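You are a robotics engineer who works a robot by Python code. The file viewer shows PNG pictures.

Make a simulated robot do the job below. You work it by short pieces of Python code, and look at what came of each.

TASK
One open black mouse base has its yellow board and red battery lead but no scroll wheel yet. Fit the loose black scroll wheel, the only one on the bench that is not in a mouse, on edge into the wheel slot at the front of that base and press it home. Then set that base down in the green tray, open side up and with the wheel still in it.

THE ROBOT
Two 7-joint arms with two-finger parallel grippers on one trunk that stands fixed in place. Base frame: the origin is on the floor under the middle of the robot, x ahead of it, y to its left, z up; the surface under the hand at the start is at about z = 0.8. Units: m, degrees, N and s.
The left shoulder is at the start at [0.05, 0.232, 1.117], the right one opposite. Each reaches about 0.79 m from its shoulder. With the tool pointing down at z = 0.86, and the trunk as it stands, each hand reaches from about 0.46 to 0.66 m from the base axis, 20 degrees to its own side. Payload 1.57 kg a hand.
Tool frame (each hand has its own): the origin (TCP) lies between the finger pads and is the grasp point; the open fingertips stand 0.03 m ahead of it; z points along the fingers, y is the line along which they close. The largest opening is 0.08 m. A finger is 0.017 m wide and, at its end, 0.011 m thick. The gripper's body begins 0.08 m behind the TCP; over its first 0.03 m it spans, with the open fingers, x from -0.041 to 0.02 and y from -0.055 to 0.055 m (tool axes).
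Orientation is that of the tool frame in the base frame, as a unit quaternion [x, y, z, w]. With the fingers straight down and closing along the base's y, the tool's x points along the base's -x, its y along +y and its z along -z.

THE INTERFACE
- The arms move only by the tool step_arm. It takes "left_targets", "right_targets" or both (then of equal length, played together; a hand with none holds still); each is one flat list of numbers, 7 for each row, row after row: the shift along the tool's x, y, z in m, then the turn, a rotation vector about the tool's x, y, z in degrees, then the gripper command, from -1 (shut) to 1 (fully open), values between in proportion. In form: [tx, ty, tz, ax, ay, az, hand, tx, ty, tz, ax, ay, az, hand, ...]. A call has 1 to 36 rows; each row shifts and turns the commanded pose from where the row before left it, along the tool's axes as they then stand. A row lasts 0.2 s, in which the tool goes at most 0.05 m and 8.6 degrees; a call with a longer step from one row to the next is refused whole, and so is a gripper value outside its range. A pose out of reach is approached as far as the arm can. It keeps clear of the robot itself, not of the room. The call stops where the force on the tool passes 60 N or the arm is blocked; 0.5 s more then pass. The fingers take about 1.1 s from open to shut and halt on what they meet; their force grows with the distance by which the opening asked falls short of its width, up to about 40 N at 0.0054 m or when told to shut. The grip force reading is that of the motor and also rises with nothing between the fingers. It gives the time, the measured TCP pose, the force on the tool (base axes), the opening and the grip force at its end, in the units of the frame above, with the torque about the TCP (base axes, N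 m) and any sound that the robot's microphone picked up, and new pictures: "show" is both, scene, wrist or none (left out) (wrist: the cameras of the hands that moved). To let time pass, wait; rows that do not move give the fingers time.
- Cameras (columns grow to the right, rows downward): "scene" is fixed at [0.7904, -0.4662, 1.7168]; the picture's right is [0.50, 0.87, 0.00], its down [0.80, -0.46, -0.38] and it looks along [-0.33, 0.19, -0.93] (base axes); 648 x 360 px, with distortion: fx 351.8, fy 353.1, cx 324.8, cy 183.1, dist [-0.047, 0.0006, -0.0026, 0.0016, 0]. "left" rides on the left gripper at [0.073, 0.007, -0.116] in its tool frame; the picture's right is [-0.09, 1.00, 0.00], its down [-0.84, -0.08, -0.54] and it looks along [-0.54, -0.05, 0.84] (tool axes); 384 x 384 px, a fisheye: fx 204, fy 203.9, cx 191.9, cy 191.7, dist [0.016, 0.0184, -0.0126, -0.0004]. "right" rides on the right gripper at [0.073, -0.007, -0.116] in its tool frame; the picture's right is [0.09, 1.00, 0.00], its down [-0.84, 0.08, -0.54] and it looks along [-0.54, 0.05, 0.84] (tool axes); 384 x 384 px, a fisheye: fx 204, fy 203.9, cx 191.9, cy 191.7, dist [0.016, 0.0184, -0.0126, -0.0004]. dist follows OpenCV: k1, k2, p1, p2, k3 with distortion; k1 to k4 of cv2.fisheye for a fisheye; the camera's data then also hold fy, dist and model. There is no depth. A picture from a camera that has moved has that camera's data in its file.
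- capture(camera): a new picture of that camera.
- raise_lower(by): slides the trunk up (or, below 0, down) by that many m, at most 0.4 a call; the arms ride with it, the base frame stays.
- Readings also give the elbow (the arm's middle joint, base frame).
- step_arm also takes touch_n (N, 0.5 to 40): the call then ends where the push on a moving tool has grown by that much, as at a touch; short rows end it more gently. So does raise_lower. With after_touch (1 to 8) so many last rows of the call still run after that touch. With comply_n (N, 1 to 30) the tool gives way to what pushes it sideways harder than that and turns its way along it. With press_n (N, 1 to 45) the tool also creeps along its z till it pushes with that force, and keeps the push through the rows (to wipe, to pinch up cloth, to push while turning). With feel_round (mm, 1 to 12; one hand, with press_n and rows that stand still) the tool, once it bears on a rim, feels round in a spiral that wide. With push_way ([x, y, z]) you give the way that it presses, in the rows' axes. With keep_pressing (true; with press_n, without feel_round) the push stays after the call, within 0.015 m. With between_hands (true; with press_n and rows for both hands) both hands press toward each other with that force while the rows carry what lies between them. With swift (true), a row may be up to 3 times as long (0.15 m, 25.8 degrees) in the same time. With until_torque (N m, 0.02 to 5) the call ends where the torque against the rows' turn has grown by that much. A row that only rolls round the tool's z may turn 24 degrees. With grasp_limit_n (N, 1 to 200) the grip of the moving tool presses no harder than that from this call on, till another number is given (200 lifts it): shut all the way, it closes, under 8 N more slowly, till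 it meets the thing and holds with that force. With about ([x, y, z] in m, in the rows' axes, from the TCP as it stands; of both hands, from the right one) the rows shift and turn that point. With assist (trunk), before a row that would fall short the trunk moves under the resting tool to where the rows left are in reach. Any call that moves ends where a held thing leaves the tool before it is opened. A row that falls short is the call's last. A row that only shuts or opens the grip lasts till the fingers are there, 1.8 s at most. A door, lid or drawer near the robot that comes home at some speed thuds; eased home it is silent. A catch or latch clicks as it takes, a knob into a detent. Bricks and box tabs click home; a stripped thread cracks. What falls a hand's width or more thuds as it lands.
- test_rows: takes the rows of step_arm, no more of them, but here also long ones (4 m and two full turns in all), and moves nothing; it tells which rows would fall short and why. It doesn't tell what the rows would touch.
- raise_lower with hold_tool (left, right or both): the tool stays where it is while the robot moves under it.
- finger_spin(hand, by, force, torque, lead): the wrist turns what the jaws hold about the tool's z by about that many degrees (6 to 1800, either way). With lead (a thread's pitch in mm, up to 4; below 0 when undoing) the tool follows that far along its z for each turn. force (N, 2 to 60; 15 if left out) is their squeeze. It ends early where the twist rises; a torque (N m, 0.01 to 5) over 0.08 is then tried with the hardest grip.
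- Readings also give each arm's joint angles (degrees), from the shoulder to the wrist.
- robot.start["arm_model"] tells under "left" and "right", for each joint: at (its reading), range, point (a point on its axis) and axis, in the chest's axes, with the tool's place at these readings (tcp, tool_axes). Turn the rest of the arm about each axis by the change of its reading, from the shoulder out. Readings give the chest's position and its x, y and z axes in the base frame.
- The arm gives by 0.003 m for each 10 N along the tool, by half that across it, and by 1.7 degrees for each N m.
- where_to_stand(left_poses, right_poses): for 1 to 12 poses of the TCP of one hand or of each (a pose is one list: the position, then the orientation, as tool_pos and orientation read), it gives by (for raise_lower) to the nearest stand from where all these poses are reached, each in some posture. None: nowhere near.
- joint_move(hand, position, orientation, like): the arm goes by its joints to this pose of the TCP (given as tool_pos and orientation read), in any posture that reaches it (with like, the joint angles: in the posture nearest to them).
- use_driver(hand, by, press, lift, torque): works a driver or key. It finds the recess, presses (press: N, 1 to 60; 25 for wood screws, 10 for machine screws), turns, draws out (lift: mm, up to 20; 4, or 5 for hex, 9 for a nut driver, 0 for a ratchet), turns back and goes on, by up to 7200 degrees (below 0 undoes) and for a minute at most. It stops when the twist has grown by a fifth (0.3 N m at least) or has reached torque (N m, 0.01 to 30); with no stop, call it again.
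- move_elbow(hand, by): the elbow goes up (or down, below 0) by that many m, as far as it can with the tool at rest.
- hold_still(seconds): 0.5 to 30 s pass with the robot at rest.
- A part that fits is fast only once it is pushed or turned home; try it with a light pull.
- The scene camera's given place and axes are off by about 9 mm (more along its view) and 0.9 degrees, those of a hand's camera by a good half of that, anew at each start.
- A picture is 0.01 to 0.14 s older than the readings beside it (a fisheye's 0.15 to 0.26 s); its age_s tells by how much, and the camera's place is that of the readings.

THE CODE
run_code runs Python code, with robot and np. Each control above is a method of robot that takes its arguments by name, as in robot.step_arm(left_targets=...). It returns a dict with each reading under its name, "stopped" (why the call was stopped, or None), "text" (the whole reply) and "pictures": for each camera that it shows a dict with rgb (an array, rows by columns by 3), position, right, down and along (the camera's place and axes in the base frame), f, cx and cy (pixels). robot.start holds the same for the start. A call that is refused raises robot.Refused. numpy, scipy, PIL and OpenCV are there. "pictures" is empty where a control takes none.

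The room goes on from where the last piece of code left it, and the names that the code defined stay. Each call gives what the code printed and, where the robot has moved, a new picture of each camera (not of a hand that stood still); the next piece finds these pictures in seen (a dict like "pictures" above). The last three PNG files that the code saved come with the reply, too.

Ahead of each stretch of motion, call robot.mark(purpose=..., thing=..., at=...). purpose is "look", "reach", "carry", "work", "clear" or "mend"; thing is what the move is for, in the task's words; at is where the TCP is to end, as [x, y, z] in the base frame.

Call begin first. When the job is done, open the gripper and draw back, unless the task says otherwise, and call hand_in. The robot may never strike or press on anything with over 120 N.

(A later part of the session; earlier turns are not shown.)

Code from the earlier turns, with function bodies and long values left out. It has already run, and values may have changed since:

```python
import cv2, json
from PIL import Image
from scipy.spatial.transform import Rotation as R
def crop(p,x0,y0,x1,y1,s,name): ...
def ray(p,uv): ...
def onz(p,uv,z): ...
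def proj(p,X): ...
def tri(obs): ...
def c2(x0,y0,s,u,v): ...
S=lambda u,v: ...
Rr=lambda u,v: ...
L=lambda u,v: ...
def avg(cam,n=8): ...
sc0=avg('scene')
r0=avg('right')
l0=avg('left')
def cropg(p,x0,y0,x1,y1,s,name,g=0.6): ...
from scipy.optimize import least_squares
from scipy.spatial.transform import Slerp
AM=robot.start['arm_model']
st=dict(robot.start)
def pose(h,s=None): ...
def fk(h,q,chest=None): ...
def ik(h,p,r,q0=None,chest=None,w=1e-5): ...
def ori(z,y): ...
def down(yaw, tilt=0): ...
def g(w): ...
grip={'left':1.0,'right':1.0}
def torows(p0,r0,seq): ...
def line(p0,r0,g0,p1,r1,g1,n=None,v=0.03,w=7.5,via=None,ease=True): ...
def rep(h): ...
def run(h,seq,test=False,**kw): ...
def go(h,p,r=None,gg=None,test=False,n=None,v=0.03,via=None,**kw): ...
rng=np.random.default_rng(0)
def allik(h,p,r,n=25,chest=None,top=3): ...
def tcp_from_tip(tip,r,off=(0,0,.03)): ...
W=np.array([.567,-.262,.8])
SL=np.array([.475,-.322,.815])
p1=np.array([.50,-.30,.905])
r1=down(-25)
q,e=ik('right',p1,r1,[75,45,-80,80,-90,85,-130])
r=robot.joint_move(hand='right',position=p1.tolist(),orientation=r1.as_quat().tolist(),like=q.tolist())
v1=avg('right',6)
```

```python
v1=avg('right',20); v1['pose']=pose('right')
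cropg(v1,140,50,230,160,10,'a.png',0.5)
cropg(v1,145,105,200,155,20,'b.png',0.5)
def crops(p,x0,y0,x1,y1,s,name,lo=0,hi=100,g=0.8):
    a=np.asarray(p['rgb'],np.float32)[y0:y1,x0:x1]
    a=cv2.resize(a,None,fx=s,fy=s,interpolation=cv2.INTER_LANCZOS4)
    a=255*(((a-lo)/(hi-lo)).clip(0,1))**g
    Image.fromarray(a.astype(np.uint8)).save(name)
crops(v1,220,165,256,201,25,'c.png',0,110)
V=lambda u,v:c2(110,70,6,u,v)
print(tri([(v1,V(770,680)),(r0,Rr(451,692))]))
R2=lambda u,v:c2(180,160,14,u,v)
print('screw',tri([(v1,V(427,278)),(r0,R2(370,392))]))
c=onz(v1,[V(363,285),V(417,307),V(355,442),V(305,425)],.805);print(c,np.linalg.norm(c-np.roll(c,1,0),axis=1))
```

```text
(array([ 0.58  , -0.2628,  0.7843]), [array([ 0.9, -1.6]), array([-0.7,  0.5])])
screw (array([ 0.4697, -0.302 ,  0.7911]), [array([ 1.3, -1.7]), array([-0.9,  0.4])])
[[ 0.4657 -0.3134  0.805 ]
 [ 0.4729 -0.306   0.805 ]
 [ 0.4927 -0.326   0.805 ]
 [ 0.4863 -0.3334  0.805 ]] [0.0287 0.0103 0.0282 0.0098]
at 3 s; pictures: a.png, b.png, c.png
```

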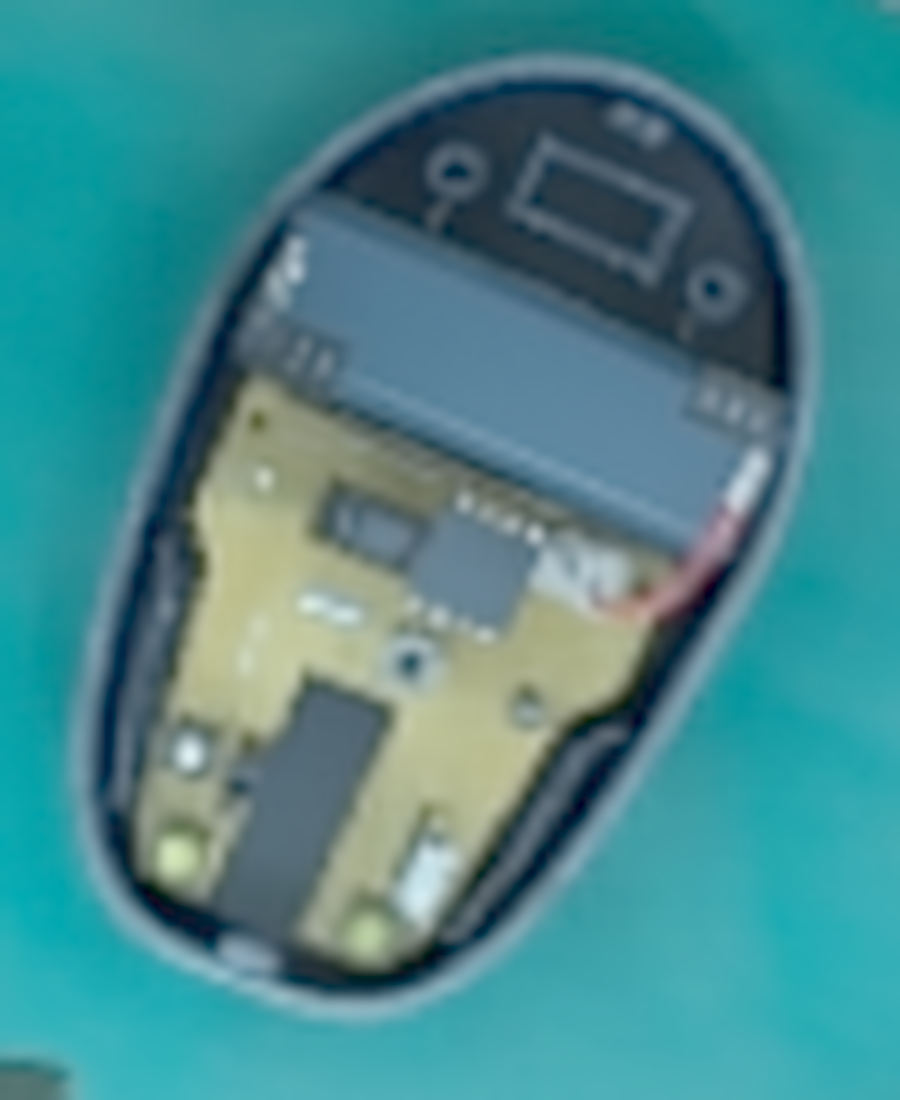

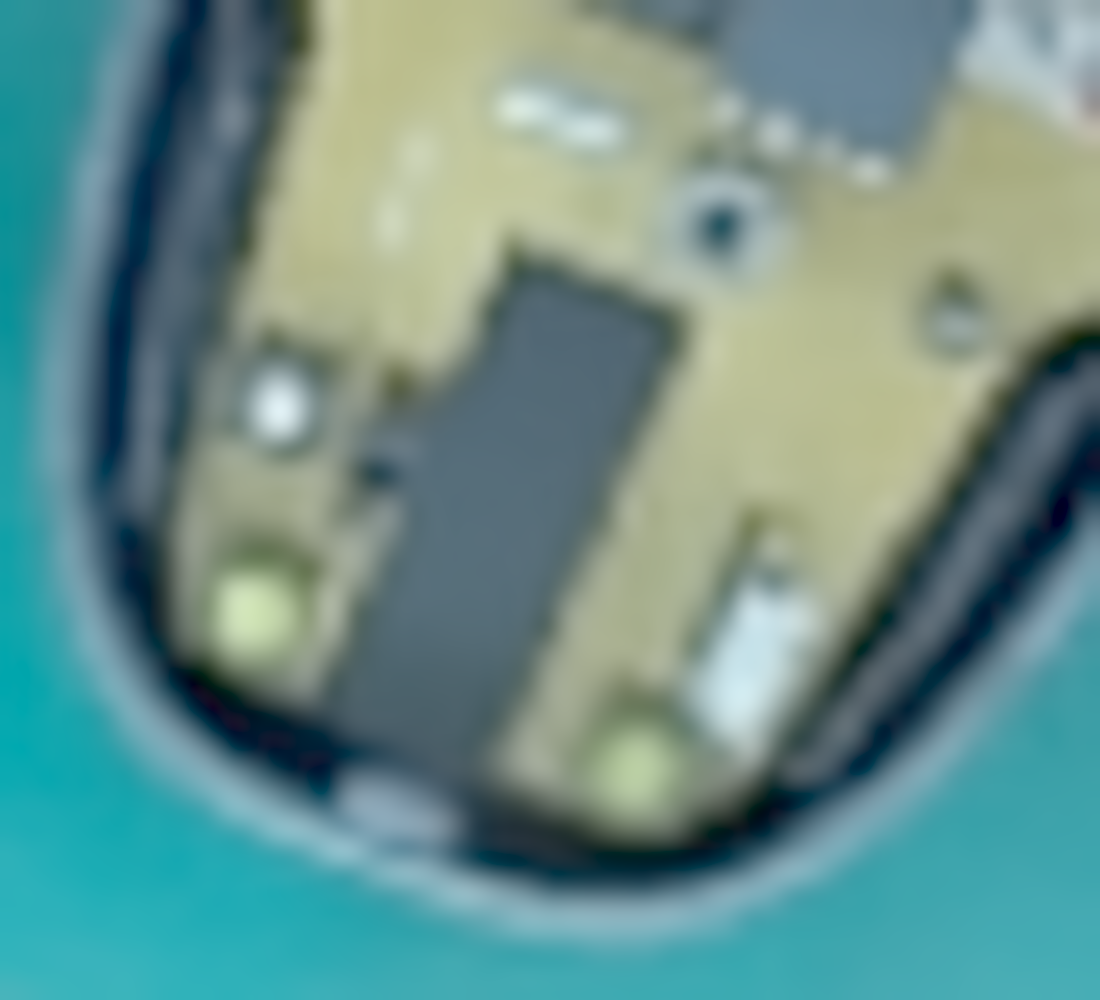

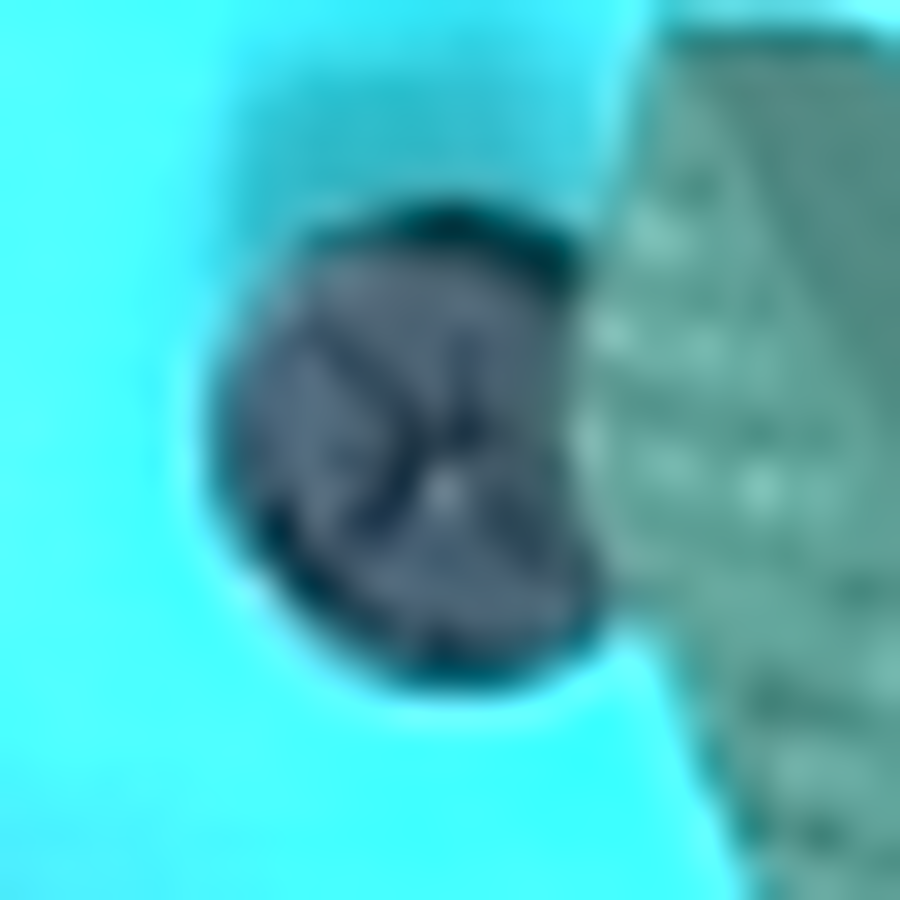

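```python
def tiles(items,name,half=14,s=12,g=0.6,cols=4):
    ims=[]
    for p,(u,v) in items:
        M=np.array([[1/s,0,u-half+0.5/s],[0,1/s,v-half+0.5/s]])
        a=cv2.warpAffine(np.asarray(p['rgb'],np.float32),M,(2*half*s,2*half*s),flags=cv2.INTER_CUBIC|cv2.WARP_INVERSE_MAP).clip(0,255)
        a=(255*(a/255)**g).astype(np.uint8).copy()
        cv2.drawMarker(a,(half*s,half*s),(255,0,0),cv2.MARKER_CROSS,9,1); a[0]=255;a[:,0]=255
        ims.append(a)
    while len(ims)%cols: ims.append(ims[0]*0)
    Image.fromarray(np.vstack([np.hstack(ims[i:i+cols]) for i in range(0,len(ims),cols)])).save(name)
t3=lambda u,v:(u/3-.5,v/3-.5)
GR=[t3(440,470),t3(442,523),t3(740,497),t3(728,548),t3(307,847),t3(450,867),t3(801,875),t3(916,864)]
GL=[t3(408,488),t3(420,541),t3(727,460),t3(726,515),t3(198,900),t3(334,917),t3(768,907),t3(932,876)]
tiles([(r0,x) for x in GR]+[(l0,x) for x in GL],'a.png',half=12)
def ortho(p,x0,x1,y0,y1,z,res):
    xs=np.arange(x0,x1,res);ys=np.arange(y0,y1,res)
    Y,X=np.meshgrid(ys,xs)   # rows: x, cols: y
    uv=proj(p,np.stack([X.ravel(),Y.ravel(),np.full(X.size,z)],1)).astype(np.float32).reshape(*X.shape,2)
    return cv2.remap(np.asarray(p['rgb'],np.float32),uv[...,0],uv[...,1],cv2.INTER_CUBIC).clip(0,255)
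def sv(a,name,g=0.7): Image.fromarray((255*(a/255)**g).astype(np.uint8)).save(name)
o=[ortho(p,0.1,0.95,-0.85,0.1,.79,0.0014) for p in (sc0,r0,v1,l0)]
sv(np.vstack([np.hstack(o[:2]),np.hstack(o[2:])]),'b.png')
cropg(v1,0,0,384,384,3,'c.png',0.7)
```

```text
at 3 s; pictures: a.png, b.png, c.png
```

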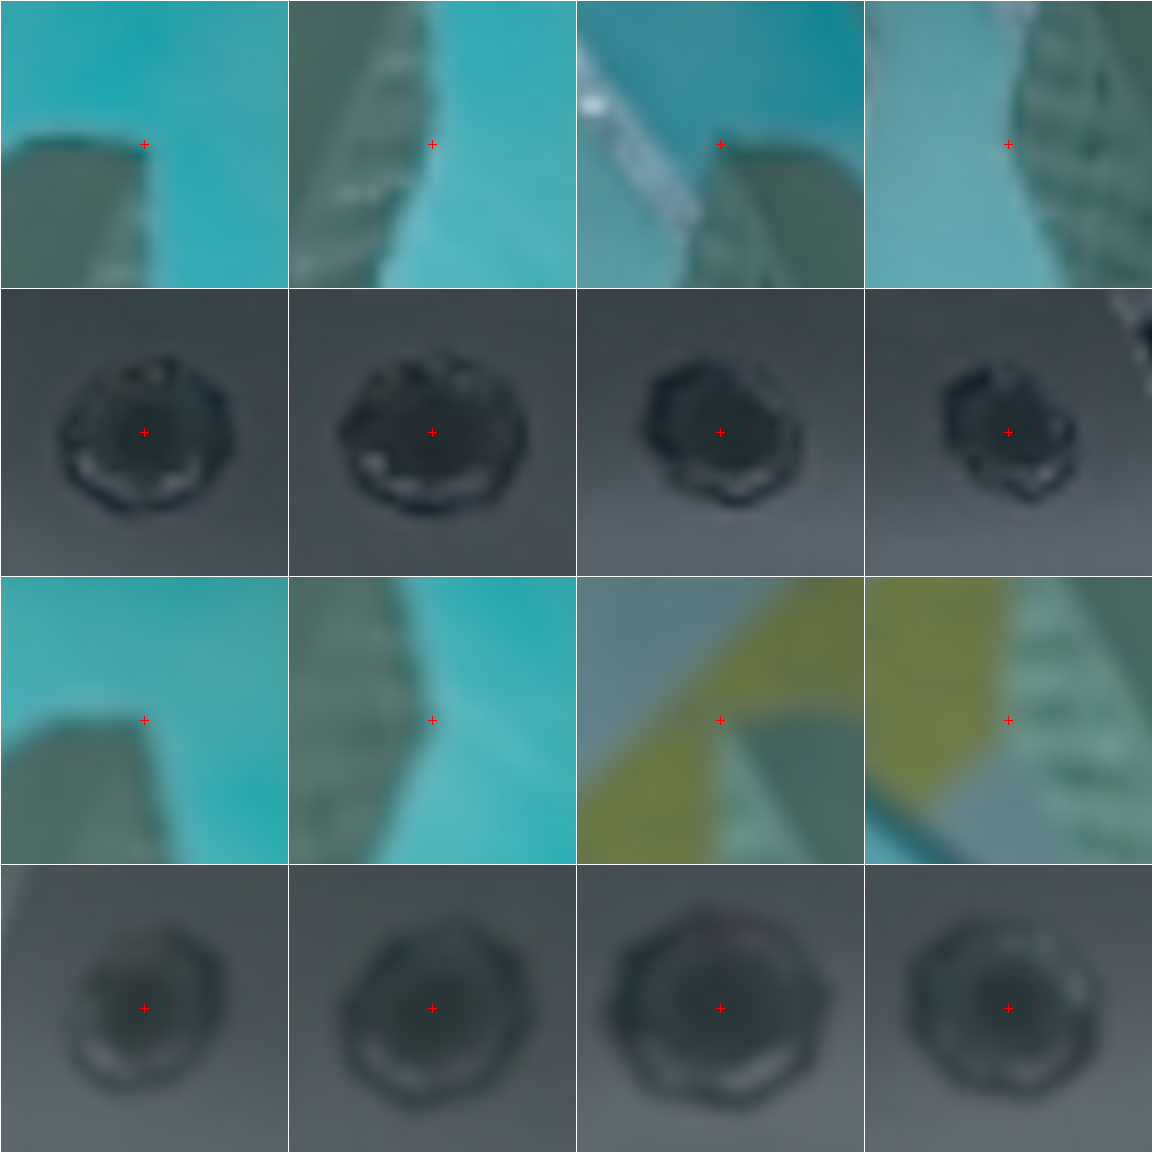

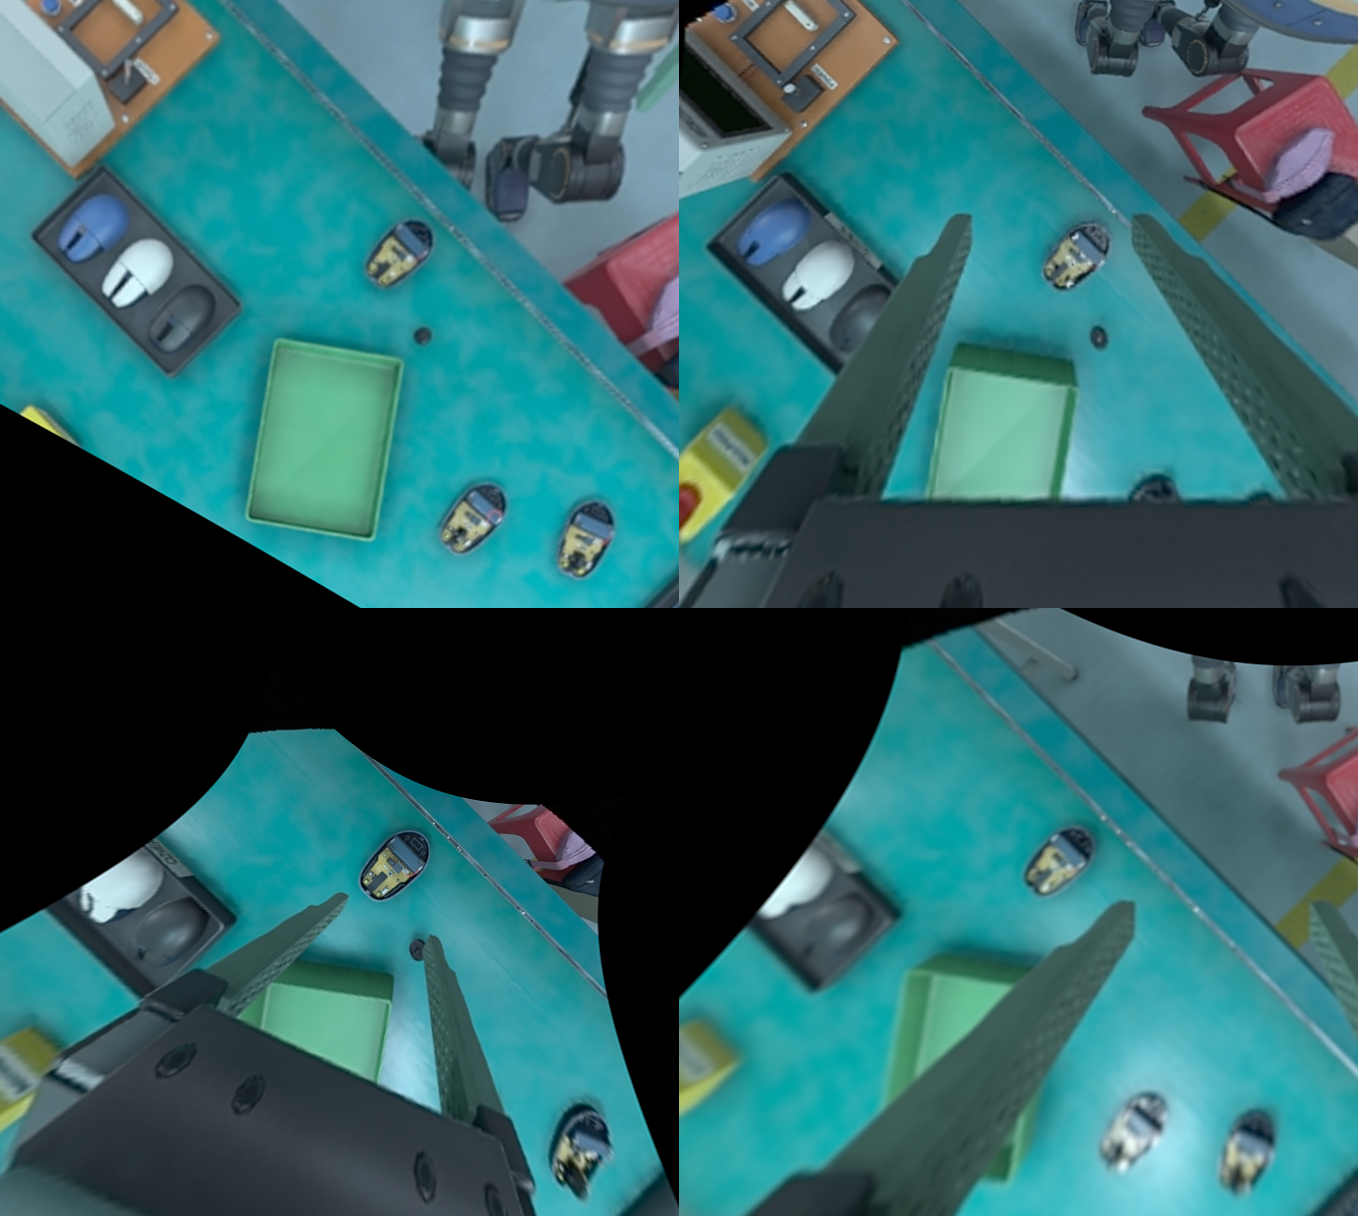

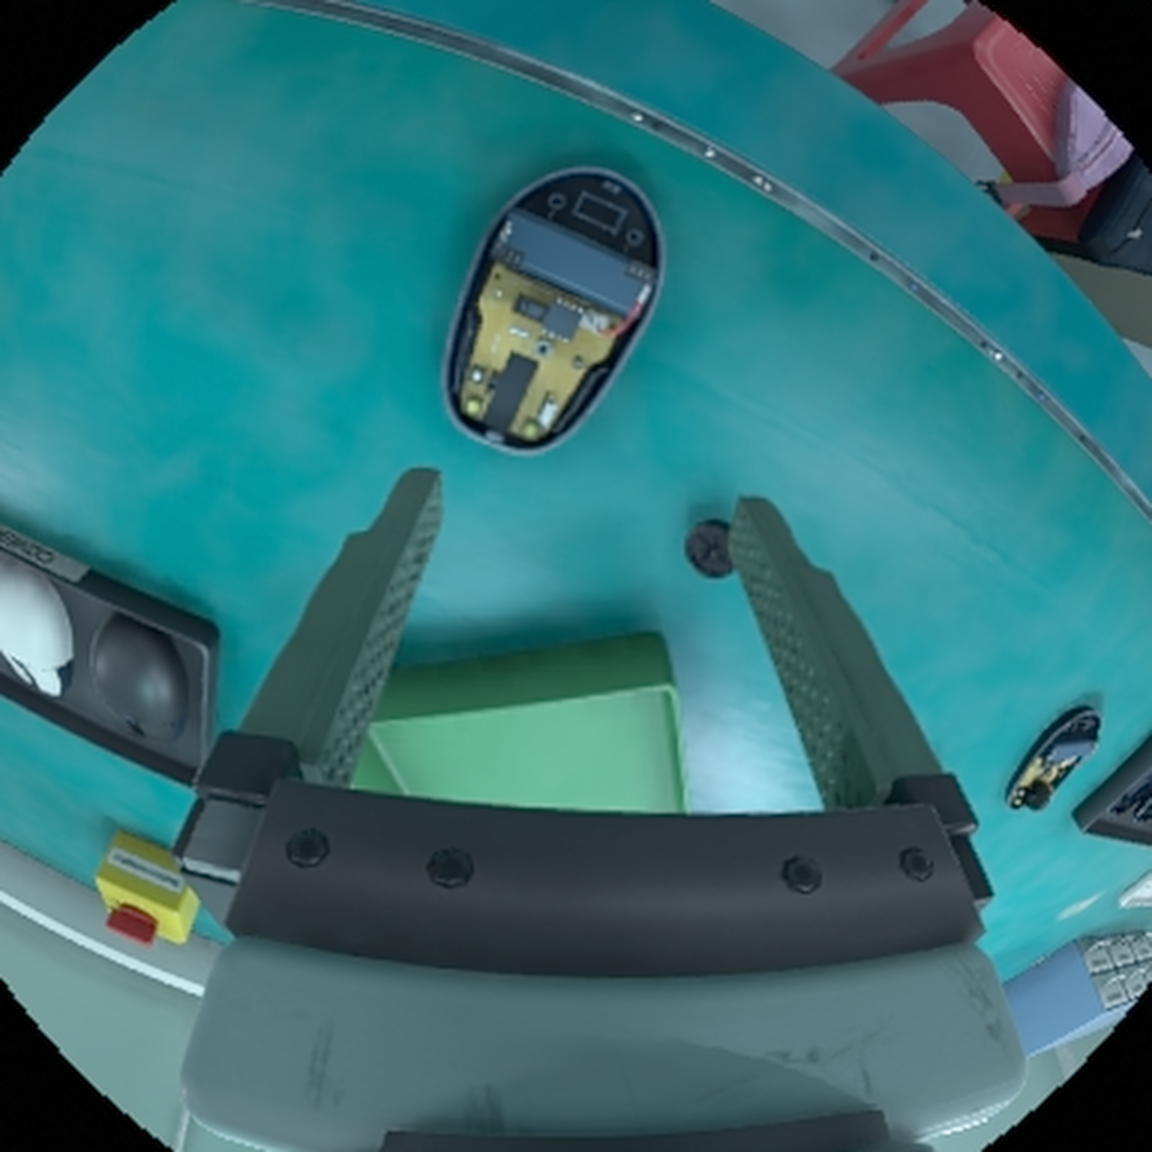

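```python
l0['pose']=pose('left',robot.start)
for p,c in ((sc0,'scene'),(r0,'right'),(v1,'right'),(l0,'left')): p['cam']=c
cal={'scene':np.zeros(6),'right':np.zeros(6),'left':np.zeros(6)}; ZB=0.79
def C(p,cal_=None):
    d=(cal_ or cal)[p['cam']]; M=np.stack([p['right'],p['down'],p['along']],1)
    M2=M@R.from_rotvec(d[3:]).as_matrix(); q=dict(p)
    q['position']=p['position']+M@d[:3]; q['right'],q['down'],q['along']=M2.T
    return q
def matimg(p):
    a=np.asarray(p['rgb'],np.float32); hsv=cv2.cvtColor(a/255,cv2.COLOR_RGB2HSV)
    m=((hsv[...,0]>170)&(hsv[...,0]<196)&(hsv[...,1]>0.5)&(hsv[...,2]>0.26)).astype(np.uint8)
    m=cv2.erode(cv2.morphologyEx(m,cv2.MORPH_OPEN,np.ones((5,5),np.uint8)),np.ones((7,7),np.uint8))
    q=C(p); q['rgb']=np.stack([a[...,1],a[...,2],m*255.],-1).astype(np.float32); return q
BOX=(0.1,0.95,-0.85,0.15);RES=0.0015
def feat(p):
    o=ortho(matimg(p),*BOX,ZB,RES); m=(o[...,2]>250).astype(np.float32)
    f=np.log(o[...,0]+1)-0.6*np.log(o[...,1]+1)
    bl=lambda s:cv2.GaussianBlur(f*m,(0,0),s)/(cv2.GaussianBlur(m,(0,0),s)+1e-6)
    return ((bl(1.3)-bl(5))*m).astype(np.float32),m
def match(pa,pb,h=15,sr=12,thr=0.7):
    (fa,ma),(fb,mb)=feat(pa),feat(pb);out=[]
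    for i in range(h+sr,fa.shape[0]-h-sr,14):
        for j in range(h+sr,fa.shape[1]-h-sr,14):
            if ma[i-h:i+h+1,j-h:j+h+1].min()<1 or mb[i-h-3:i+h+4,j-h-3:j+h+4].min()<1: continue
            c=cv2.matchTemplate(fb[i-h-sr:i+h+sr+1,j-h-sr:j+h+sr+1],fa[i-h:i+h+1,j-h:j+h+1],cv2.TM_CCOEFF_NORMED)
            a,b=np.unravel_index(c.argmax(),c.shape)
            if c.max()<thr or min(a,b)<1 or max(a,b)>=2*sr: continue
            da=.5*(c[a-1,b]-c[a+1,b])/(c[a-1,b]-2*c[a,b]+c[a+1,b]);db=.5*(c[a,b-1]-c[a,b+1])/(c[a,b-1]-2*c[a,b]+c[a,b+1])
            A=[BOX[0]+i*RES,BOX[2]+j*RES,ZB];B=[A[0]+(a+da-sr)*RES,A[1]+(b+db-sr)*RES,ZB]
            out.append(np.r_[proj(C(pa),A),proj(C(pb),B)])
    return np.array(out)
import itertools
views={'sc0':sc0,'r0':r0,'v1':v1,'l0':l0}
M={}
for a,b in itertools.combinations(views,2):
    M[a,b]=match(views[a],views[b]);print(a,b,len(M[a,b]))
GRa=np.array(GR)+np.array([[.2,-.2],[.3,0],[-.2,-.3],[0,0],[.1,.2],[.1,.2],[0,0],[0,-.1]]); GLa=np.array(GL)+np.array([[0,-.4],[.2,0],[-.4,0],[-.4,.5],[.2,0],[.4,.3],[.1,0],[-.2,0]])
def BA():
    global ZB,cal
    def un(x): return {'scene':x[:6],'right':x[6:12],'left':x[12:18]},x[18],x[19:]
    def f(x):
        c,zb,gp=un(x);res=[]
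        for k,s in (('scene',1),('right',.6),('left',.6)): res+=[c[k][:3]/(.006*s),c[k][3:]/np.radians(.6*s)]
        for (a,b),m in M.items():
            if len(m)<2: continue
            res.append(((onz(C(views[a],c),m[:,:2],zb)-onz(C(views[b],c),m[:,2:],zb))[:,:2]/.0012).ravel())
        w,sx,sz,y1,y2,dz,dy=gp
        G=np.array([[w,-.04-dy,.03+dz],[-w,-.04-dy,.03+dz],[w,.04+dy,.03+dz],[-w,.04+dy,.03+dz],[sx,-y1,sz],[sx,-y2,sz],[sx,y2,sz],[sx,y1,sz]])
        sg=np.array([[.3,.3],[.3,1.5],[.3,.3],[.3,1.5]]+[[.4,.4]]*4)
        for p,o in ((r0,GRa),(l0,GLa)):
            res.append(((proj(C(p,c),p['pose'][0]+p['pose'][1].apply(G))-o)/sg).ravel())
        res.append(np.array([(w-.0085)/.0004,dz/.0005,dy/.0003]))
        return np.concatenate(res)
    x0=np.r_[cal['scene'],cal['right'],cal['left'],ZB,.0085,.012,-.09,.035,.02,0,0]
    s=least_squares(f,x0,loss='soft_l1',x_scale=.003); s=least_squares(f,s.x,loss='cauchy',f_scale=1.5,x_scale=.003)
    cal,ZB,gp=un(s.x); sd=np.sqrt(np.diag(np.linalg.inv(s.jac.T@s.jac)))
    for i,k in enumerate(('scene','right','left')): print(k,cal[k][:3]*1e3,np.degrees(cal[k][3:]),'sd',sd[6*i:6*i+3]*1e3,np.degrees(sd[6*i+3:6*i+6]))
    print('ZB',ZB,sd[18],'gp',gp,'med',np.median(abs(s.fun)),'grip res',s.fun[-35:].round(1))
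BA()
for a,b in itertools.combinations(views,2):
    M[a,b]=match(views[a],views[b],sr=4,thr=.65);print(a,b,len(M[a,b]))
BA()
print(tri([(C(v1),V(770,680)),(C(r0),Rr(451,688)),(C(sc0),S(402,305))]))
print('screw',tri([(C(v1),V(427,278)),(C(r0),R2(370,392))]))
```

```text
sc0 r0 50
sc0 v1 41
sc0 l0 2
r0 v1 6
r0 l0 6
v1 l0 26
scene [-6.9081  1.9974  9.8852] [ 0.5637 -0.0922  0.438 ] sd [4.3231 4.592  2.2676] [0.2708 0.2512 0.1372]
right [ -3.9228   0.0293 -14.186 ] [-0.7692 -0.0423  0.5765] sd [0.3116 0.54   2.521 ] [0.0549 0.0781 0.1342]
left [ 2.897   1.908  -0.7808] [-0.3568  0.2116  0.0659] sd [0.2391 0.5981 2.4265] [0.0829 0.0733 0.102 ]
ZB 0.8055468187681847 0.002370242260694125 gp [ 0.0085  0.0185 -0.0932  0.037   0.0203  0.      0.003 ] med 0.5827100462538204 grip res [ 1.   5.1  0.1  0.7  0.8  0.2  0.4 -0.4 -0.2  1.9 -0.8  0.5 -0.2 -2.6
  0.3 -3.1  0.7  0.1  1.3  0.   5.  -0.8  4.3 -0.1  0.4 -0.2 -0.5 -0.1
 -1.3  0.2 -0.1 -0.  -0.   0.1 10.2]
sc0 r0 80
sc0 v1 55
sc0 l0 101
r0 v1 11
r0 l0 31
v1 l0 42
scene [-13.5539   3.5879   7.9363] [0.6686 0.2055 0.2028] sd [2.9867 3.8944 1.7694] [0.2112 0.1808 0.1095]
right [ -3.493    0.5603 -15.5453] [-0.6871 -0.1597  0.3532] sd [0.2564 0.5544 2.2176] [0.0416 0.0554 0.1154]
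left [ 2.4848  2.6157 -2.7358] [-0.1881  0.2788  0.079 ] sd [0.2328 0.5569 2.1884] [0.0585 0.0563 0.0869]
ZB 0.8056270960813484 0.002105294783501944 gp [ 0.0086  0.021  -0.0959  0.0357  0.0196  0.0001  0.0034] med 0.5484823992915149 grip res [ 1.1  3.9 -0.   0.5  0.8  0.2  0.3 -0.4 -0.   2.6 -0.7  1.7 -0.1 -0.3
  0.4 -0.5  2.3  0.1  2.7  0.   5.1 -0.7  4.4 -0.1  0.3  0.  -0.4 -0.
 -1.1 -0.2 -0.1 -0.5  0.2  0.1 11.3]
(array([ 0.5634, -0.2692,  0.8162]), [array([-1.6, -0.8]), array([0.4, 0.4]), array([0.3, 0.1])])
screw (array([ 0.464 , -0.3053,  0.8102]), [array([-0.2,  0.2]), array([ 0.1, -0.1])])
at 3 s; pictures: none, as the robot has not moved
```

```python
def C(p,cal_=None,e=None):
    d=(cal_ or cal)[p['cam']]+(p.get('e',0) if e is None else e); Mx=np.stack([p['right'],p['down'],p['along']],1)
    M2=Mx@R.from_rotvec(d[3:]).as_matrix(); q=dict(p)
    q['position']=p['position']+Mx@d[:3]; q['right'],q['down'],q['along']=M2.T
    return q
rob=lambda r,c=1.5:np.sign(r)*c*np.sqrt(np.log1p((r/c)**2))
PT={}  # name -> {view:uv}
KN=[]  # (view, X, uv, sigma)
ZBP=(0.8,0.05)
def BA(sdy=.0003):
    global ZB,cal,GP
    hv=[k for k in views if views[k]['cam']!='scene']
    def un(x): return {'scene':x[:6],'right':x[6:12],'left':x[12:18]},x[18],x[19:26],{k:x[26+6*i:32+6*i] for i,k in enumerate(hv)}
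    def f(x):
        c,zb,gp,E=un(x);res=[[(zb-ZBP[0])/ZBP[1]]]
        Cv={k:C(views[k],c,E.get(k,np.zeros(6))) for k in views}
        for k,s in (('scene',1),('right',.6),('left',.6)): res+=[c[k][:3]/(np.array([.006,.006,.012])*s),c[k][3:]/np.radians(.6*s)]
        for k in hv: res+=[E[k][:3]/.0004,E[k][3:]/np.radians(.08)]
        for (a,b),m in M.items():
            if len(m)<2: continue
            res.append(.6*rob(((onz(Cv[a],m[:,:2],zb)-onz(Cv[b],m[:,2:],zb))[:,:2]/.001).ravel()))
        for n,o in PT.items():
            ob=[(Cv[k],uv) for k,uv in o.items()];X=tri(ob)[0]
            res+=[rob((proj(p,X)-uv)/.4) for p,uv in ob]
        for k,X,uv,s in KN: res.append((proj(Cv[k],X)-uv)/s)
        w,sx,sz,y1,y2,dz,dy=gp
        G=np.array([[w,-.04-dy,.03+dz],[-w,-.04-dy,.03+dz],[w,.04+dy,.03+dz],[-w,.04+dy,.03+dz],[sx,-y1,sz],[sx,-y2,sz],[sx,y2,sz],[sx,y1,sz]])
        sg=np.array([[.3,.4],[.3,1.5],[.3,.4],[.3,1.5]]+[[.4,.4]]*4)
        for p,o in ((r0,GRa),(l0,GLa)):
            res.append(((proj(C(p,c,np.zeros(6)),p['pose'][0]+p['pose'][1].apply(G))-o)/sg).ravel())
        res.append(np.array([(w-.0085)/.0004,dz/.0005,dy/sdy]))
        return np.concatenate(res)
    x0=np.r_[np.zeros(18),ZB,.0085,.02,-.09,.035,.02,0,0,np.zeros(6*len(hv))]
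    s=least_squares(f,x0,x_scale=.003)
    cal,ZB,GP,E=un(s.x); sd=np.sqrt(np.diag(np.linalg.inv(s.jac.T@s.jac)))
    for k in hv: views[k]['e']=E[k]
    for i,k in enumerate(('scene','right','left')): print(k,(cal[k][:3]*1e3).round(1),np.degrees(cal[k][3:]).round(2),'sd',(sd[6*i:6*i+3]*1e3).round(1),np.degrees(sd[6*i+3:6*i+6]).round(2))
    print('cost',s.cost,'ZB',ZB,sd[18],'gp',GP,'grip res',s.fun[-35:].round(1)); print({k:np.r_[E[k][:3]*1e3,np.degrees(E[k][3:])].round(2).tolist() for k in hv})
BA(.004);BA()
for a,b in itertools.combinations(views,2):
    M[a,b]=match(views[a],views[b],sr=4,thr=.7)
BA()
print(tri([(C(v1),V(770,680)),(C(r0),Rr(451,688)),(C(sc0),S(402,305))]))
print('screw',tri([(C(v1),V(427,278)),(C(r0),R2(370,392))]))
cropg(v1,325,228,375,278,20,'a.png',0.55)
```

```text
scene [-4.8  0.6 13.3] [ 0.39 -0.2  -0.19] sd [2.9 3.8 2.6] [0.21 0.17 0.11]
right [ -4.4   1.2 -11.4] [-0.47  0.24  0.01] sd [0.3 0.6 3. ] [0.1  0.09 0.1 ]
left [2.2 3.1 1.2] [ 0.16  0.63 -0.12] sd [0.2 0.6 2.9] [0.11 0.08 0.09]
cost 87.47602388282263 ZB 0.8026674420959664 0.00280012183146221 gp [ 0.0084  0.0185 -0.0925  0.0357  0.0196  0.0001  0.0023] grip res [ 1.6  0.9 -0.1  0.1 -0.1 -0.2 -1.1 -0.4 -0.5  1.1 -0.4  0.6  0.3 -0.8
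  0.2 -0.6 -0.  -0.5  0.1 -0.   1.8 -0.   0.9  0.1 -0.1  0.3 -0.1  0.3
 -0.6 -0.3 -0.6 -0.5 -0.2  0.1  0.6]
{'r0': [-0.23, 0.37, 0.07, -0.1, -0.08, -0.14], 'v1': [0.22, -0.83, 0.17, 0.13, 0.11, 0.2], 'l0': [-0.18, 0.38, -0.3, -0.04, -0.09, -0.05]}
scene [-4.   4.  18.5] [ 0.27 -0.16 -0.13] sd [2.9 3.6 1.8] [0.21 0.17 0.11]
right [-4.2  0.2 -3.7] [-0.49  0.22  0.06] sd [0.3 0.5 1.2] [0.1  0.09 0.1 ]
left [2.2 2.  8.4] [ 0.12  0.62 -0.09] sd [0.2 0.5 1.2] [0.1  0.08 0.09]
cost 91.2381388996921 ZB 0.7958324340470357 0.0013578947709363765 gp [ 0.0082  0.0177 -0.0869  0.0342  0.0188 -0.      0.0003] grip res [ 1.7  1.1  0.1  0.4 -0.1 -0.2 -1.3 -0.2 -0.5  1.2 -0.4  0.6  0.2 -0.9
  0.1 -0.8 -0.1 -0.6  0.3  0.2  1.7 -0.2  0.8  0.3 -0.1  0.4 -0.1  0.3
 -0.6 -0.3 -0.6 -0.6 -0.8 -0.1  1. ]
{'r0': [-0.42, 0.35, -0.02, -0.1, -0.13, -0.15], 'v1': [0.42, -0.89, 0.06, 0.14, 0.16, 0.22], 'l0': [-0.21, 0.39, -0.17, -0.05, -0.08, -0.04]}
scene [-3.5  3.5 18.6] [ 0.25 -0.2  -0.09] sd [3.2 3.9 1.9] [0.23 0.18 0.11]
right [-4.1  0.2 -3.7] [-0.48  0.19  0.08] sd [0.3 0.5 1.2] [0.12 0.1  0.1 ]
left [2.2 1.9 8.4] [ 0.11  0.62 -0.07] sd [0.2 0.5 1.2] [0.11 0.09 0.09]
cost 69.05957412908324 ZB 0.7957242613715578 0.0014180833169034973 gp [ 0.0082  0.0178 -0.0869  0.0341  0.0187 -0.      0.0003] grip res [ 1.8  1.2  0.1  0.4 -0.1 -0.2 -1.2 -0.2 -0.5  1.2 -0.5  0.6  0.2 -0.9
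  0.2 -0.8 -0.1 -0.6  0.4  0.2  1.7 -0.3  0.8  0.3 -0.1  0.5 -0.1  0.4
 -0.7 -0.3 -0.6 -0.6 -0.7 -0.1  1. ]
{'r0': [-0.47, 0.32, 0.02, -0.08, -0.12, -0.09], 'v1': [0.42, -0.79, 0.01, 0.12, 0.14, 0.16], 'l0': [-0.15, 0.31, -0.17, -0.05, -0.09, -0.03]}
(array([ 0.5674, -0.2679,  0.8062]), [array([-0.9, -0.7]), array([0.2, 0.4]), array([0.1, 0.1])])
screw (array([ 0.4678, -0.3047,  0.8023]), [array([ 0., -0.]), array([ 0., -0.])])
at 3 s; pictures: a.png
```

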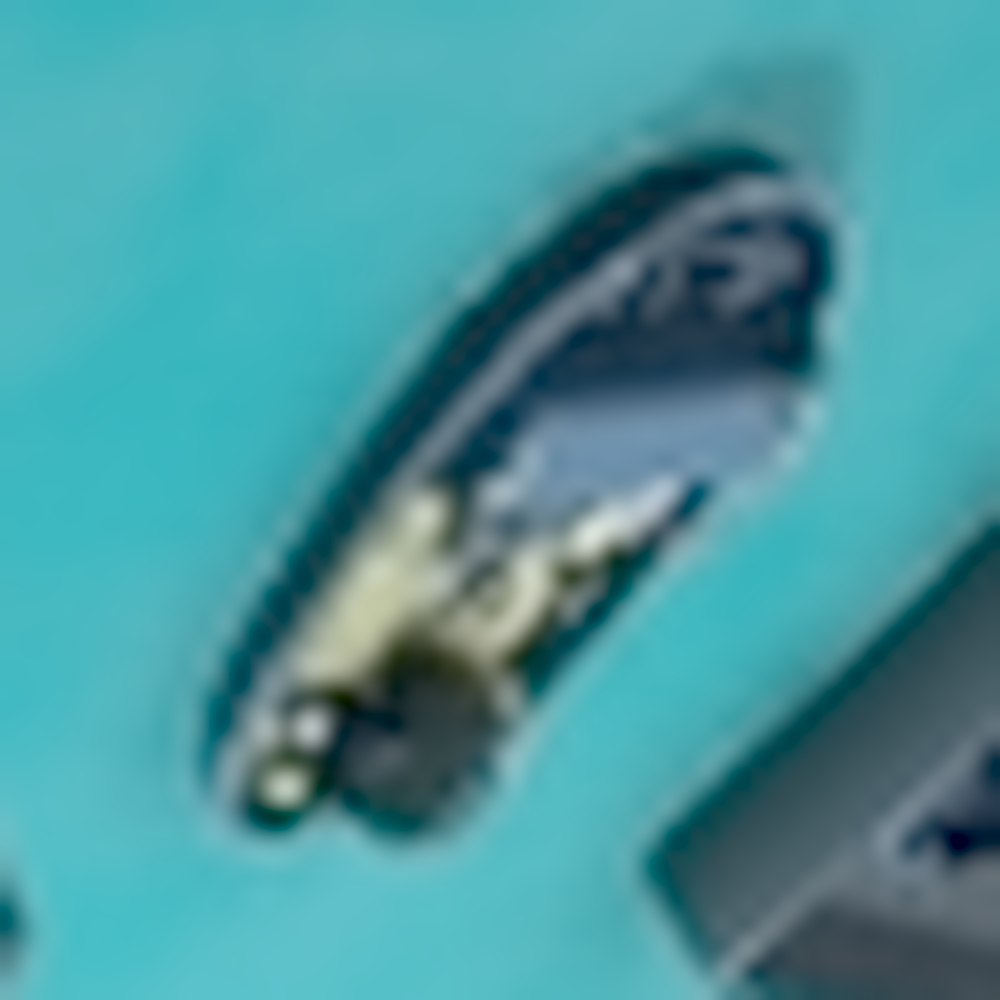

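```python
W=np.array([.567,-.267,.799])
def ikpath(h,ps,q0=None):
    q=np.array(st[h+'_joint angles'] if q0 is None else q0,float); rg=np.array(AM[h]['range']);mid=rg.mean(1);hw=(rg[:,1]-rg[:,0])/2
    p0,r0_=fk(h,q)[:2];worst=0
    for p,r in ps:
        for a,b,_ in line(p0,r0_,0,p,r,0,n=6,ease=False):
            q,e=ik(h,a,b,q-15*((q-mid)/hw)**7);worst=max(worst,e)
        print('  ',h,q.round(0),round(worst,4),'elbow',fk(h,q)[2][3].round(2));p0,r0_=p,r
    return q
for yaw,t in ((-44,45),(-44,50),(-60,48),(-60,45),(-70,50)):
    r=down(yaw,t);p=tcp_from_tip(W,r,(.0085,0,.03));print(yaw,t,p);ikpath('left',[(p,r)]);go('left',p,r,test=True)
```

```text
-44 45 [ 0.5561 -0.2564  0.8262]
   left [  70.  -21.  -90.   41. -130.   37. -148.] 0.0161 elbow [0.3  0.11 1.02]
left hand would fall short: row 15, 16 (row 15: joint 2 at its end (1 is at the shoulder); short by 0.01 m and 2.0 degrees; the last pose is in reach with the trunk moved by -0.1 m; with assist the robot looks for a place from which the rows are in reach)
-44 50 [ 0.5544 -0.2548  0.8248]
   left [  68.  -21.  -90.   41. -138.   34. -143.] 0.0069 elbow [0.3  0.11 1.02]
every row is in reach
-60 48 [ 0.5587 -0.2526  0.8254]
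   left [  79.  -21. -112.   39.  -93.   21. -170.] 0.0158 elbow [0.31 0.11 1.06]
left hand would fall short: row 15, 16 (row 15: joint 7 at its end (1 is at the shoulder); short by 0.01 m and 2.0 degrees; the last pose is in reach with the trunk moved by -0.05 m; with assist the robot looks for a place from which the rows are in reach)
-60 45 [ 0.5594 -0.2538  0.8262]
   left [  78.  -21. -108.   39.  -96.   26. -170.] 0.0202 elbow [0.31 0.11 1.05]
left hand would fall short: row 15, 16 (row 15: joint 7 at its end (1 is at the shoulder); short by 0.017 m and 3.0 degrees; the last pose is in reach with the trunk moved by -0.1 m; with assist the robot looks for a place from which the rows are in reach)
-70 50 [ 0.561  -0.2505  0.8248]
   left [  82.  -18. -119.   46.  -90.   13. -170.] 0.0378 elbow [0.32 0.12 1.07]
left hand would fall short: row 13, 14, 15, 16 (row 13: joint 7 at its end (1 is at the shoulder); short by 0.01 m and 2.0 degrees; the last pose is in reach with the trunk moved by -0.05 m; with assist the robot looks for a place from which the rows are in reach)
at 3 s; pictures: scene
```

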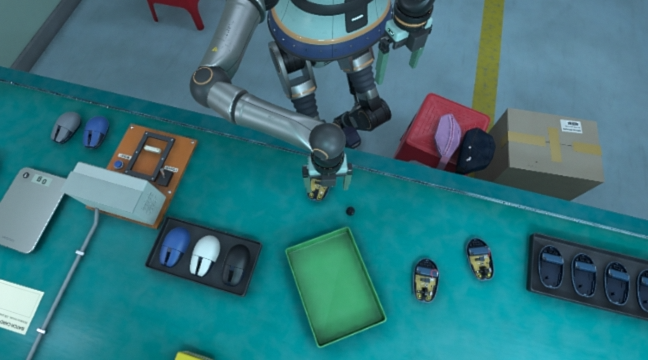

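```python
def ikpath(h,ps,q0=None,dz=0):
    ch=np.array(st['chest position'])+[0,0,dz]
    q=np.array(st[h+'_joint angles'] if q0 is None else q0,float); rg=np.array(AM[h]['range']);mid=rg.mean(1);hw=(rg[:,1]-rg[:,0])/2
    p0,r0_=fk(h,q,ch)[:2];worst=0
    for p,r in ps:
        for a,b,_ in line(p0,r0_,0,p,r,0,n=8,ease=False):
            q,e=ik(h,a,b,q-15*((q-mid)/hw)**7,ch);worst=max(worst,e)
        print('  ',h,q.round(0),round(worst,4),'elbow',fk(h,q,ch)[2][3].round(2),'rot',round(np.degrees((r0_.inv()*r).magnitude())));p0,r0_=p,r
    return q
TL=45
rp=down(-40,TL);pp=tcp_from_tip(W,rp,(.0085,0,.03))
aL=rp.inv().apply([0,0,1]);fL=np.cross([0,1,0],aL);print(aL,fL)
def handover(H,yaw,tilt,roll,sign):
    rl=down(yaw,tilt)*R.from_euler('z',roll,degrees=True)
    rr=ori(-rl.apply(fL),sign*rl.apply(aL))
    return (tcp_from_tip(H,rl,(.0085,0,.03)),rl),(tcp_from_tip(H,rr,(0,0,.034)),rr)
ins=(np.array([.48,-.32,.845]),down(-44))
for H,yaw,tilt,roll,sign in (([.5,-.22,.92],-80,90,0,1),([.5,-.22,.92],-70,90,45,1),([.5,-.22,.92],-70,90,-45,1),([.52,-.22,.93],-65,90,90,-1),([.52,-.22,.93],-65,90,-90,-1)):
    l,r=handover(H,yaw,tilt,roll,sign);print(H,yaw,tilt,roll,sign,'zR',r[1].as_matrix()[:,2].round(2),'xR',r[1].as_matrix()[:,0].round(2))
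    ikpath('left',[(pp,rp),l],dz=-.12);ikpath('right',[pose('right'),r,ins],dz=-.12)
```

```text
[-0.7071  0.     -0.7071] [-0.7071  0.      0.7071]
[0.5, -0.22, 0.92] -80 90 0 1 zR [-0.12  0.7  -0.71] xR [-0.98 -0.17 -0.  ]
   left [  86.  -21.  -90.   48. -120.   49. -141.] 0.0092 elbow [0.32 0.11 0.98] rot 60
   left [  89.   11. -102.   81. -131.  -16. -139.] 0.0092 elbow [0.34 0.27 0.99] rot 60
   right [ 101.   47.  -85.   79.  -85.  105. -122.] 0.0 elbow [ 0.26 -0.43  1.04] rot 0
   right [  92.   48.  -72.   63.  -52.   99. -165.] 0.0 elbow [ 0.26 -0.44  1.01] rot 57
   right [  99.   55.  -92.   88.  -85.   96. -102.] 0.0 elbow [ 0.23 -0.46  1.02] rot 69
[0.5, -0.22, 0.92] -70 90 45 1 zR [ 0.23  0.84 -0.5 ] xR [-0.66 -0.24 -0.71]
   left [  86.  -21.  -90.   48. -120.   49. -141.] 0.0092 elbow [0.32 0.11 0.98] rot 60
   left [  73.   12.  -82.   91. -162.    8. -170.] 0.0092 elbow [0.33 0.28 0.91] rot 76
   right [ 101.   47.  -85.   79.  -85.  105. -122.] 0.0 elbow [ 0.26 -0.43  1.04] rot 0
   right [  46.   35.    3.   99.  -90.  104. -170.] 0.0479 elbow [ 0.24 -0.4   0.84] rot 86
   right [  73.   50.  -53.   88. -103.  113. -103.] 0.0479 elbow [ 0.25 -0.45  0.95] rot 99
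[0.5, -0.22, 0.92] -70 90 -45 1 zR [-0.71  0.49 -0.5 ] xR [-0.66 -0.24  0.71]
   left [  86.  -21.  -90.   48. -120.   49. -141.] 0.0092 elbow [0.32 0.11 0.98] rot 60
   left [  67.   11.  -75.   89. -127.   10. -121.] 0.0092 elbow [0.32 0.27 0.89] rot 61
   right [ 101.   47.  -85.   79.  -85.  105. -122.] 0.0 elbow [ 0.26 -0.43  1.04] rot 0
   right [ 112.   23. -145.   39.   -1.  113. -168.] 0.0669 elbow [ 0.31 -0.34  1.09] rot 65
   right [ 128.   47. -135.   88.  -64.   76. -108.] 0.0669 elbow [ 0.23 -0.44  1.12] rot 73
[0.52, -0.22, 0.93] -65 90 90 -1 zR [0.34 0.94 0.  ] xR [ 0. -0.  1.]
   left [  86.  -21.  -90.   48. -120.   49. -141.] 0.0092 elbow [0.32 0.11 0.98] rot 60
   left [ 107.    6. -109.   89. -162.   14. -170.] 0.0618 elbow [0.33 0.24 1.08] rot 109
   right [ 101.   47.  -85.   79.  -85.  105. -122.] 0.0 elbow [ 0.26 -0.43  1.04] rot 0
   right [ 66.  71. -71.  87.  -4.  55. -95.] 0.0 elbow [ 0.16 -0.5   0.96] rot 117
   right [ 100.   55.  -94.   88.  -84.   95. -102.] 0.0 elbow [ 0.23 -0.46  1.03] rot 107
[0.52, -0.22, 0.93] -65 90 -90 -1 zR [-0.94  0.34  0.  ] xR [ 0.  0. -1.]
   left [  86.  -21.  -90.   48. -120.   49. -141.] 0.0092 elbow [0.32 0.11 0.98] rot 60
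   left [  55.    4.  -58.   87. -129.   22.  -91.] 0.0092 elbow [0.3  0.24 0.84] rot 92
   right [ 101.   47.  -85.   79.  -85.  105. -122.] 0.0 elbow [ 0.26 -0.43  1.04] rot 0
   right [  96.   33. -114.   44.   -0.  113.   69.] 0.1856 elbow [ 0.31 -0.38  1.01] rot 176
   right [ 121.   50. -125.   88.  -70.   81. -105.] 0.1856 elbow [ 0.23 -0.45  1.09] rot 163
at 3 s; pictures: none, as the robot has not moved
```

```python
for hd,t in ((-44,55),(-50,55),(-50,58),(-56,58)):
    r=down(180+hd,-t);p=tcp_from_tip(W,r,(-.0085,0,.03));print(hd,t,p);ikpath('left',[(p,r)]);go('left',p+[.004,-.004,-.006],r,test=True)
TL=56
rp=down(130,-TL);pp=tcp_from_tip(W,rp,(-.0085,0,.03))
aL=rp.inv().apply([0,0,1]);fL=-np.cross([0,1,0],aL);print(aL,fL)
def handover(H,hd,tilt,roll,sign):
    rl=down(180+hd,-tilt)*R.from_euler('z',roll,degrees=True)
    rr=ori(-rl.apply(fL),sign*rl.apply(aL))
    return (tcp_from_tip(H,rl,(-.0085,0,.03)),rl),(tcp_from_tip(H,rr,(0,0,.034)),rr)
for H,yaw,tilt,roll,sign in (([.49,-.24,.89],-85,90,0,1),([.49,-.24,.89],-90,90,0,1),([.5,-.24,.9],-80,80,0,1),([.52,-.24,.92],-70,90,90,-1)):
    l,r=handover(H,yaw,tilt,roll,sign);print(H,yaw,tilt,roll,sign,'zR',r[1].as_matrix()[:,2].round(2),'xR',r[1].as_matrix()[:,0].round(2))
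    ikpath('left',[(pp,rp),l]);ikpath('right',[r,ins])
```

```text
-44 55 [ 0.5528 -0.2533  0.8232]
   left [  70.  -21. -101.   42. -142.   28.   51.] 0.0 elbow [0.3  0.11 1.02] rot 141
every row is in reach
-50 55 [ 0.5543 -0.2519  0.8232]
   left [  75.  -20. -109.   41. -125.   20.   42.] 0.0 elbow [0.31 0.11 1.04] rot 136
every row is in reach
-50 58 [ 0.5535 -0.251   0.8221]
   left [  68.  -18.  -97.   44. -140.   22.   41.] 0.0 elbow [0.3  0.12 1.01] rot 137
every row is in reach
-56 58 [ 0.5553 -0.2496  0.8221]
   left [  74.  -18. -108.   41. -112.   13.   24.] 0.0 elbow [0.31 0.12 1.03] rot 131
every row is in reach
[ 0.829   0.     -0.5592] [ 0.5592 -0.      0.829 ]
[0.49, -0.24, 0.89] -85 90 0 1 zR [-0.07  0.83 -0.56] xR [-1.   -0.09 -0.  ]
   left [  72.  -19. -104.   42. -131.   21.   42.] 0.0 elbow [0.31 0.12 1.03] rot 136
   left [  74.   -0. -113.   57. -135.  -36.   38.] 0.0 elbow [0.33 0.21 1.03] rot 48
   right [  44.   33.   -7.   66.  -90.  111. -170.] 0.0034 elbow [ 0.23 -0.39  0.95] rot 63
   right [  51.   46.  -43.   88. -118.  105. -108.] 0.0034 elbow [ 0.23 -0.43  0.99] rot 73
[0.49, -0.24, 0.89] -90 90 0 1 zR [ 0.    0.83 -0.56] xR [-1.  0.  0.]
   left [  72.  -19. -104.   42. -131.   21.   42.] 0.0 elbow [0.31 0.12 1.03] rot 136
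   left [  77.   -5. -120.   49. -136.  -45.   45.] 0.0 elbow [0.33 0.19 1.04] rot 52
   right [  47.   50.  -34.   70.  -66.   91. -170.] 0.0 elbow [ 0.21 -0.45  0.99] rot 61
   right [  60.   51.  -57.   88. -109.   97. -105.] 0.0 elbow [ 0.23 -0.45  1.03] rot 70
[0.5, -0.24, 0.9] -80 80 0 1 zR [-0.16  0.9  -0.41] xR [-0.98 -0.17  0.  ]
   left [  72.  -19. -104.   42. -131.   21.   42.] 0.0 elbow [0.31 0.12 1.03] rot 136
   left [  83.    1. -114.   68. -129.  -19.   37.] 0.0 elbow [0.34 0.22 1.07] rot 38
   right [  46.   31.   -6.   58.  -85.  113. -170.] 0.0265 elbow [ 0.24 -0.38  0.95] rot 74
   right [  50.   45.  -41.   88. -118.  105. -109.] 0.0265 elbow [ 0.23 -0.43  0.99] rot 83
[0.52, -0.24, 0.92] -70 90 90 -1 zR [ 0.24  0.97 -0.  ] xR [0. 0. 1.]
   left [  72.  -19. -104.   42. -131.   21.   42.] 0.0 elbow [0.31 0.12 1.03] rot 136
   left [  59.    4.  -85.   71. -141.   -8.  -69.] 0.0035 elbow [0.3  0.23 0.97] rot 102
   right [  45.   55.  -54.   62.  -16.   75. -104.] 0.0 elbow [ 0.19 -0.46  1.  ] rot 114
   right [  77.   55.  -84.   88.  -97.   86. -102.] 0.0 elbow [ 0.23 -0.46  1.08] rot 104
at 3 s; pictures: scene
```

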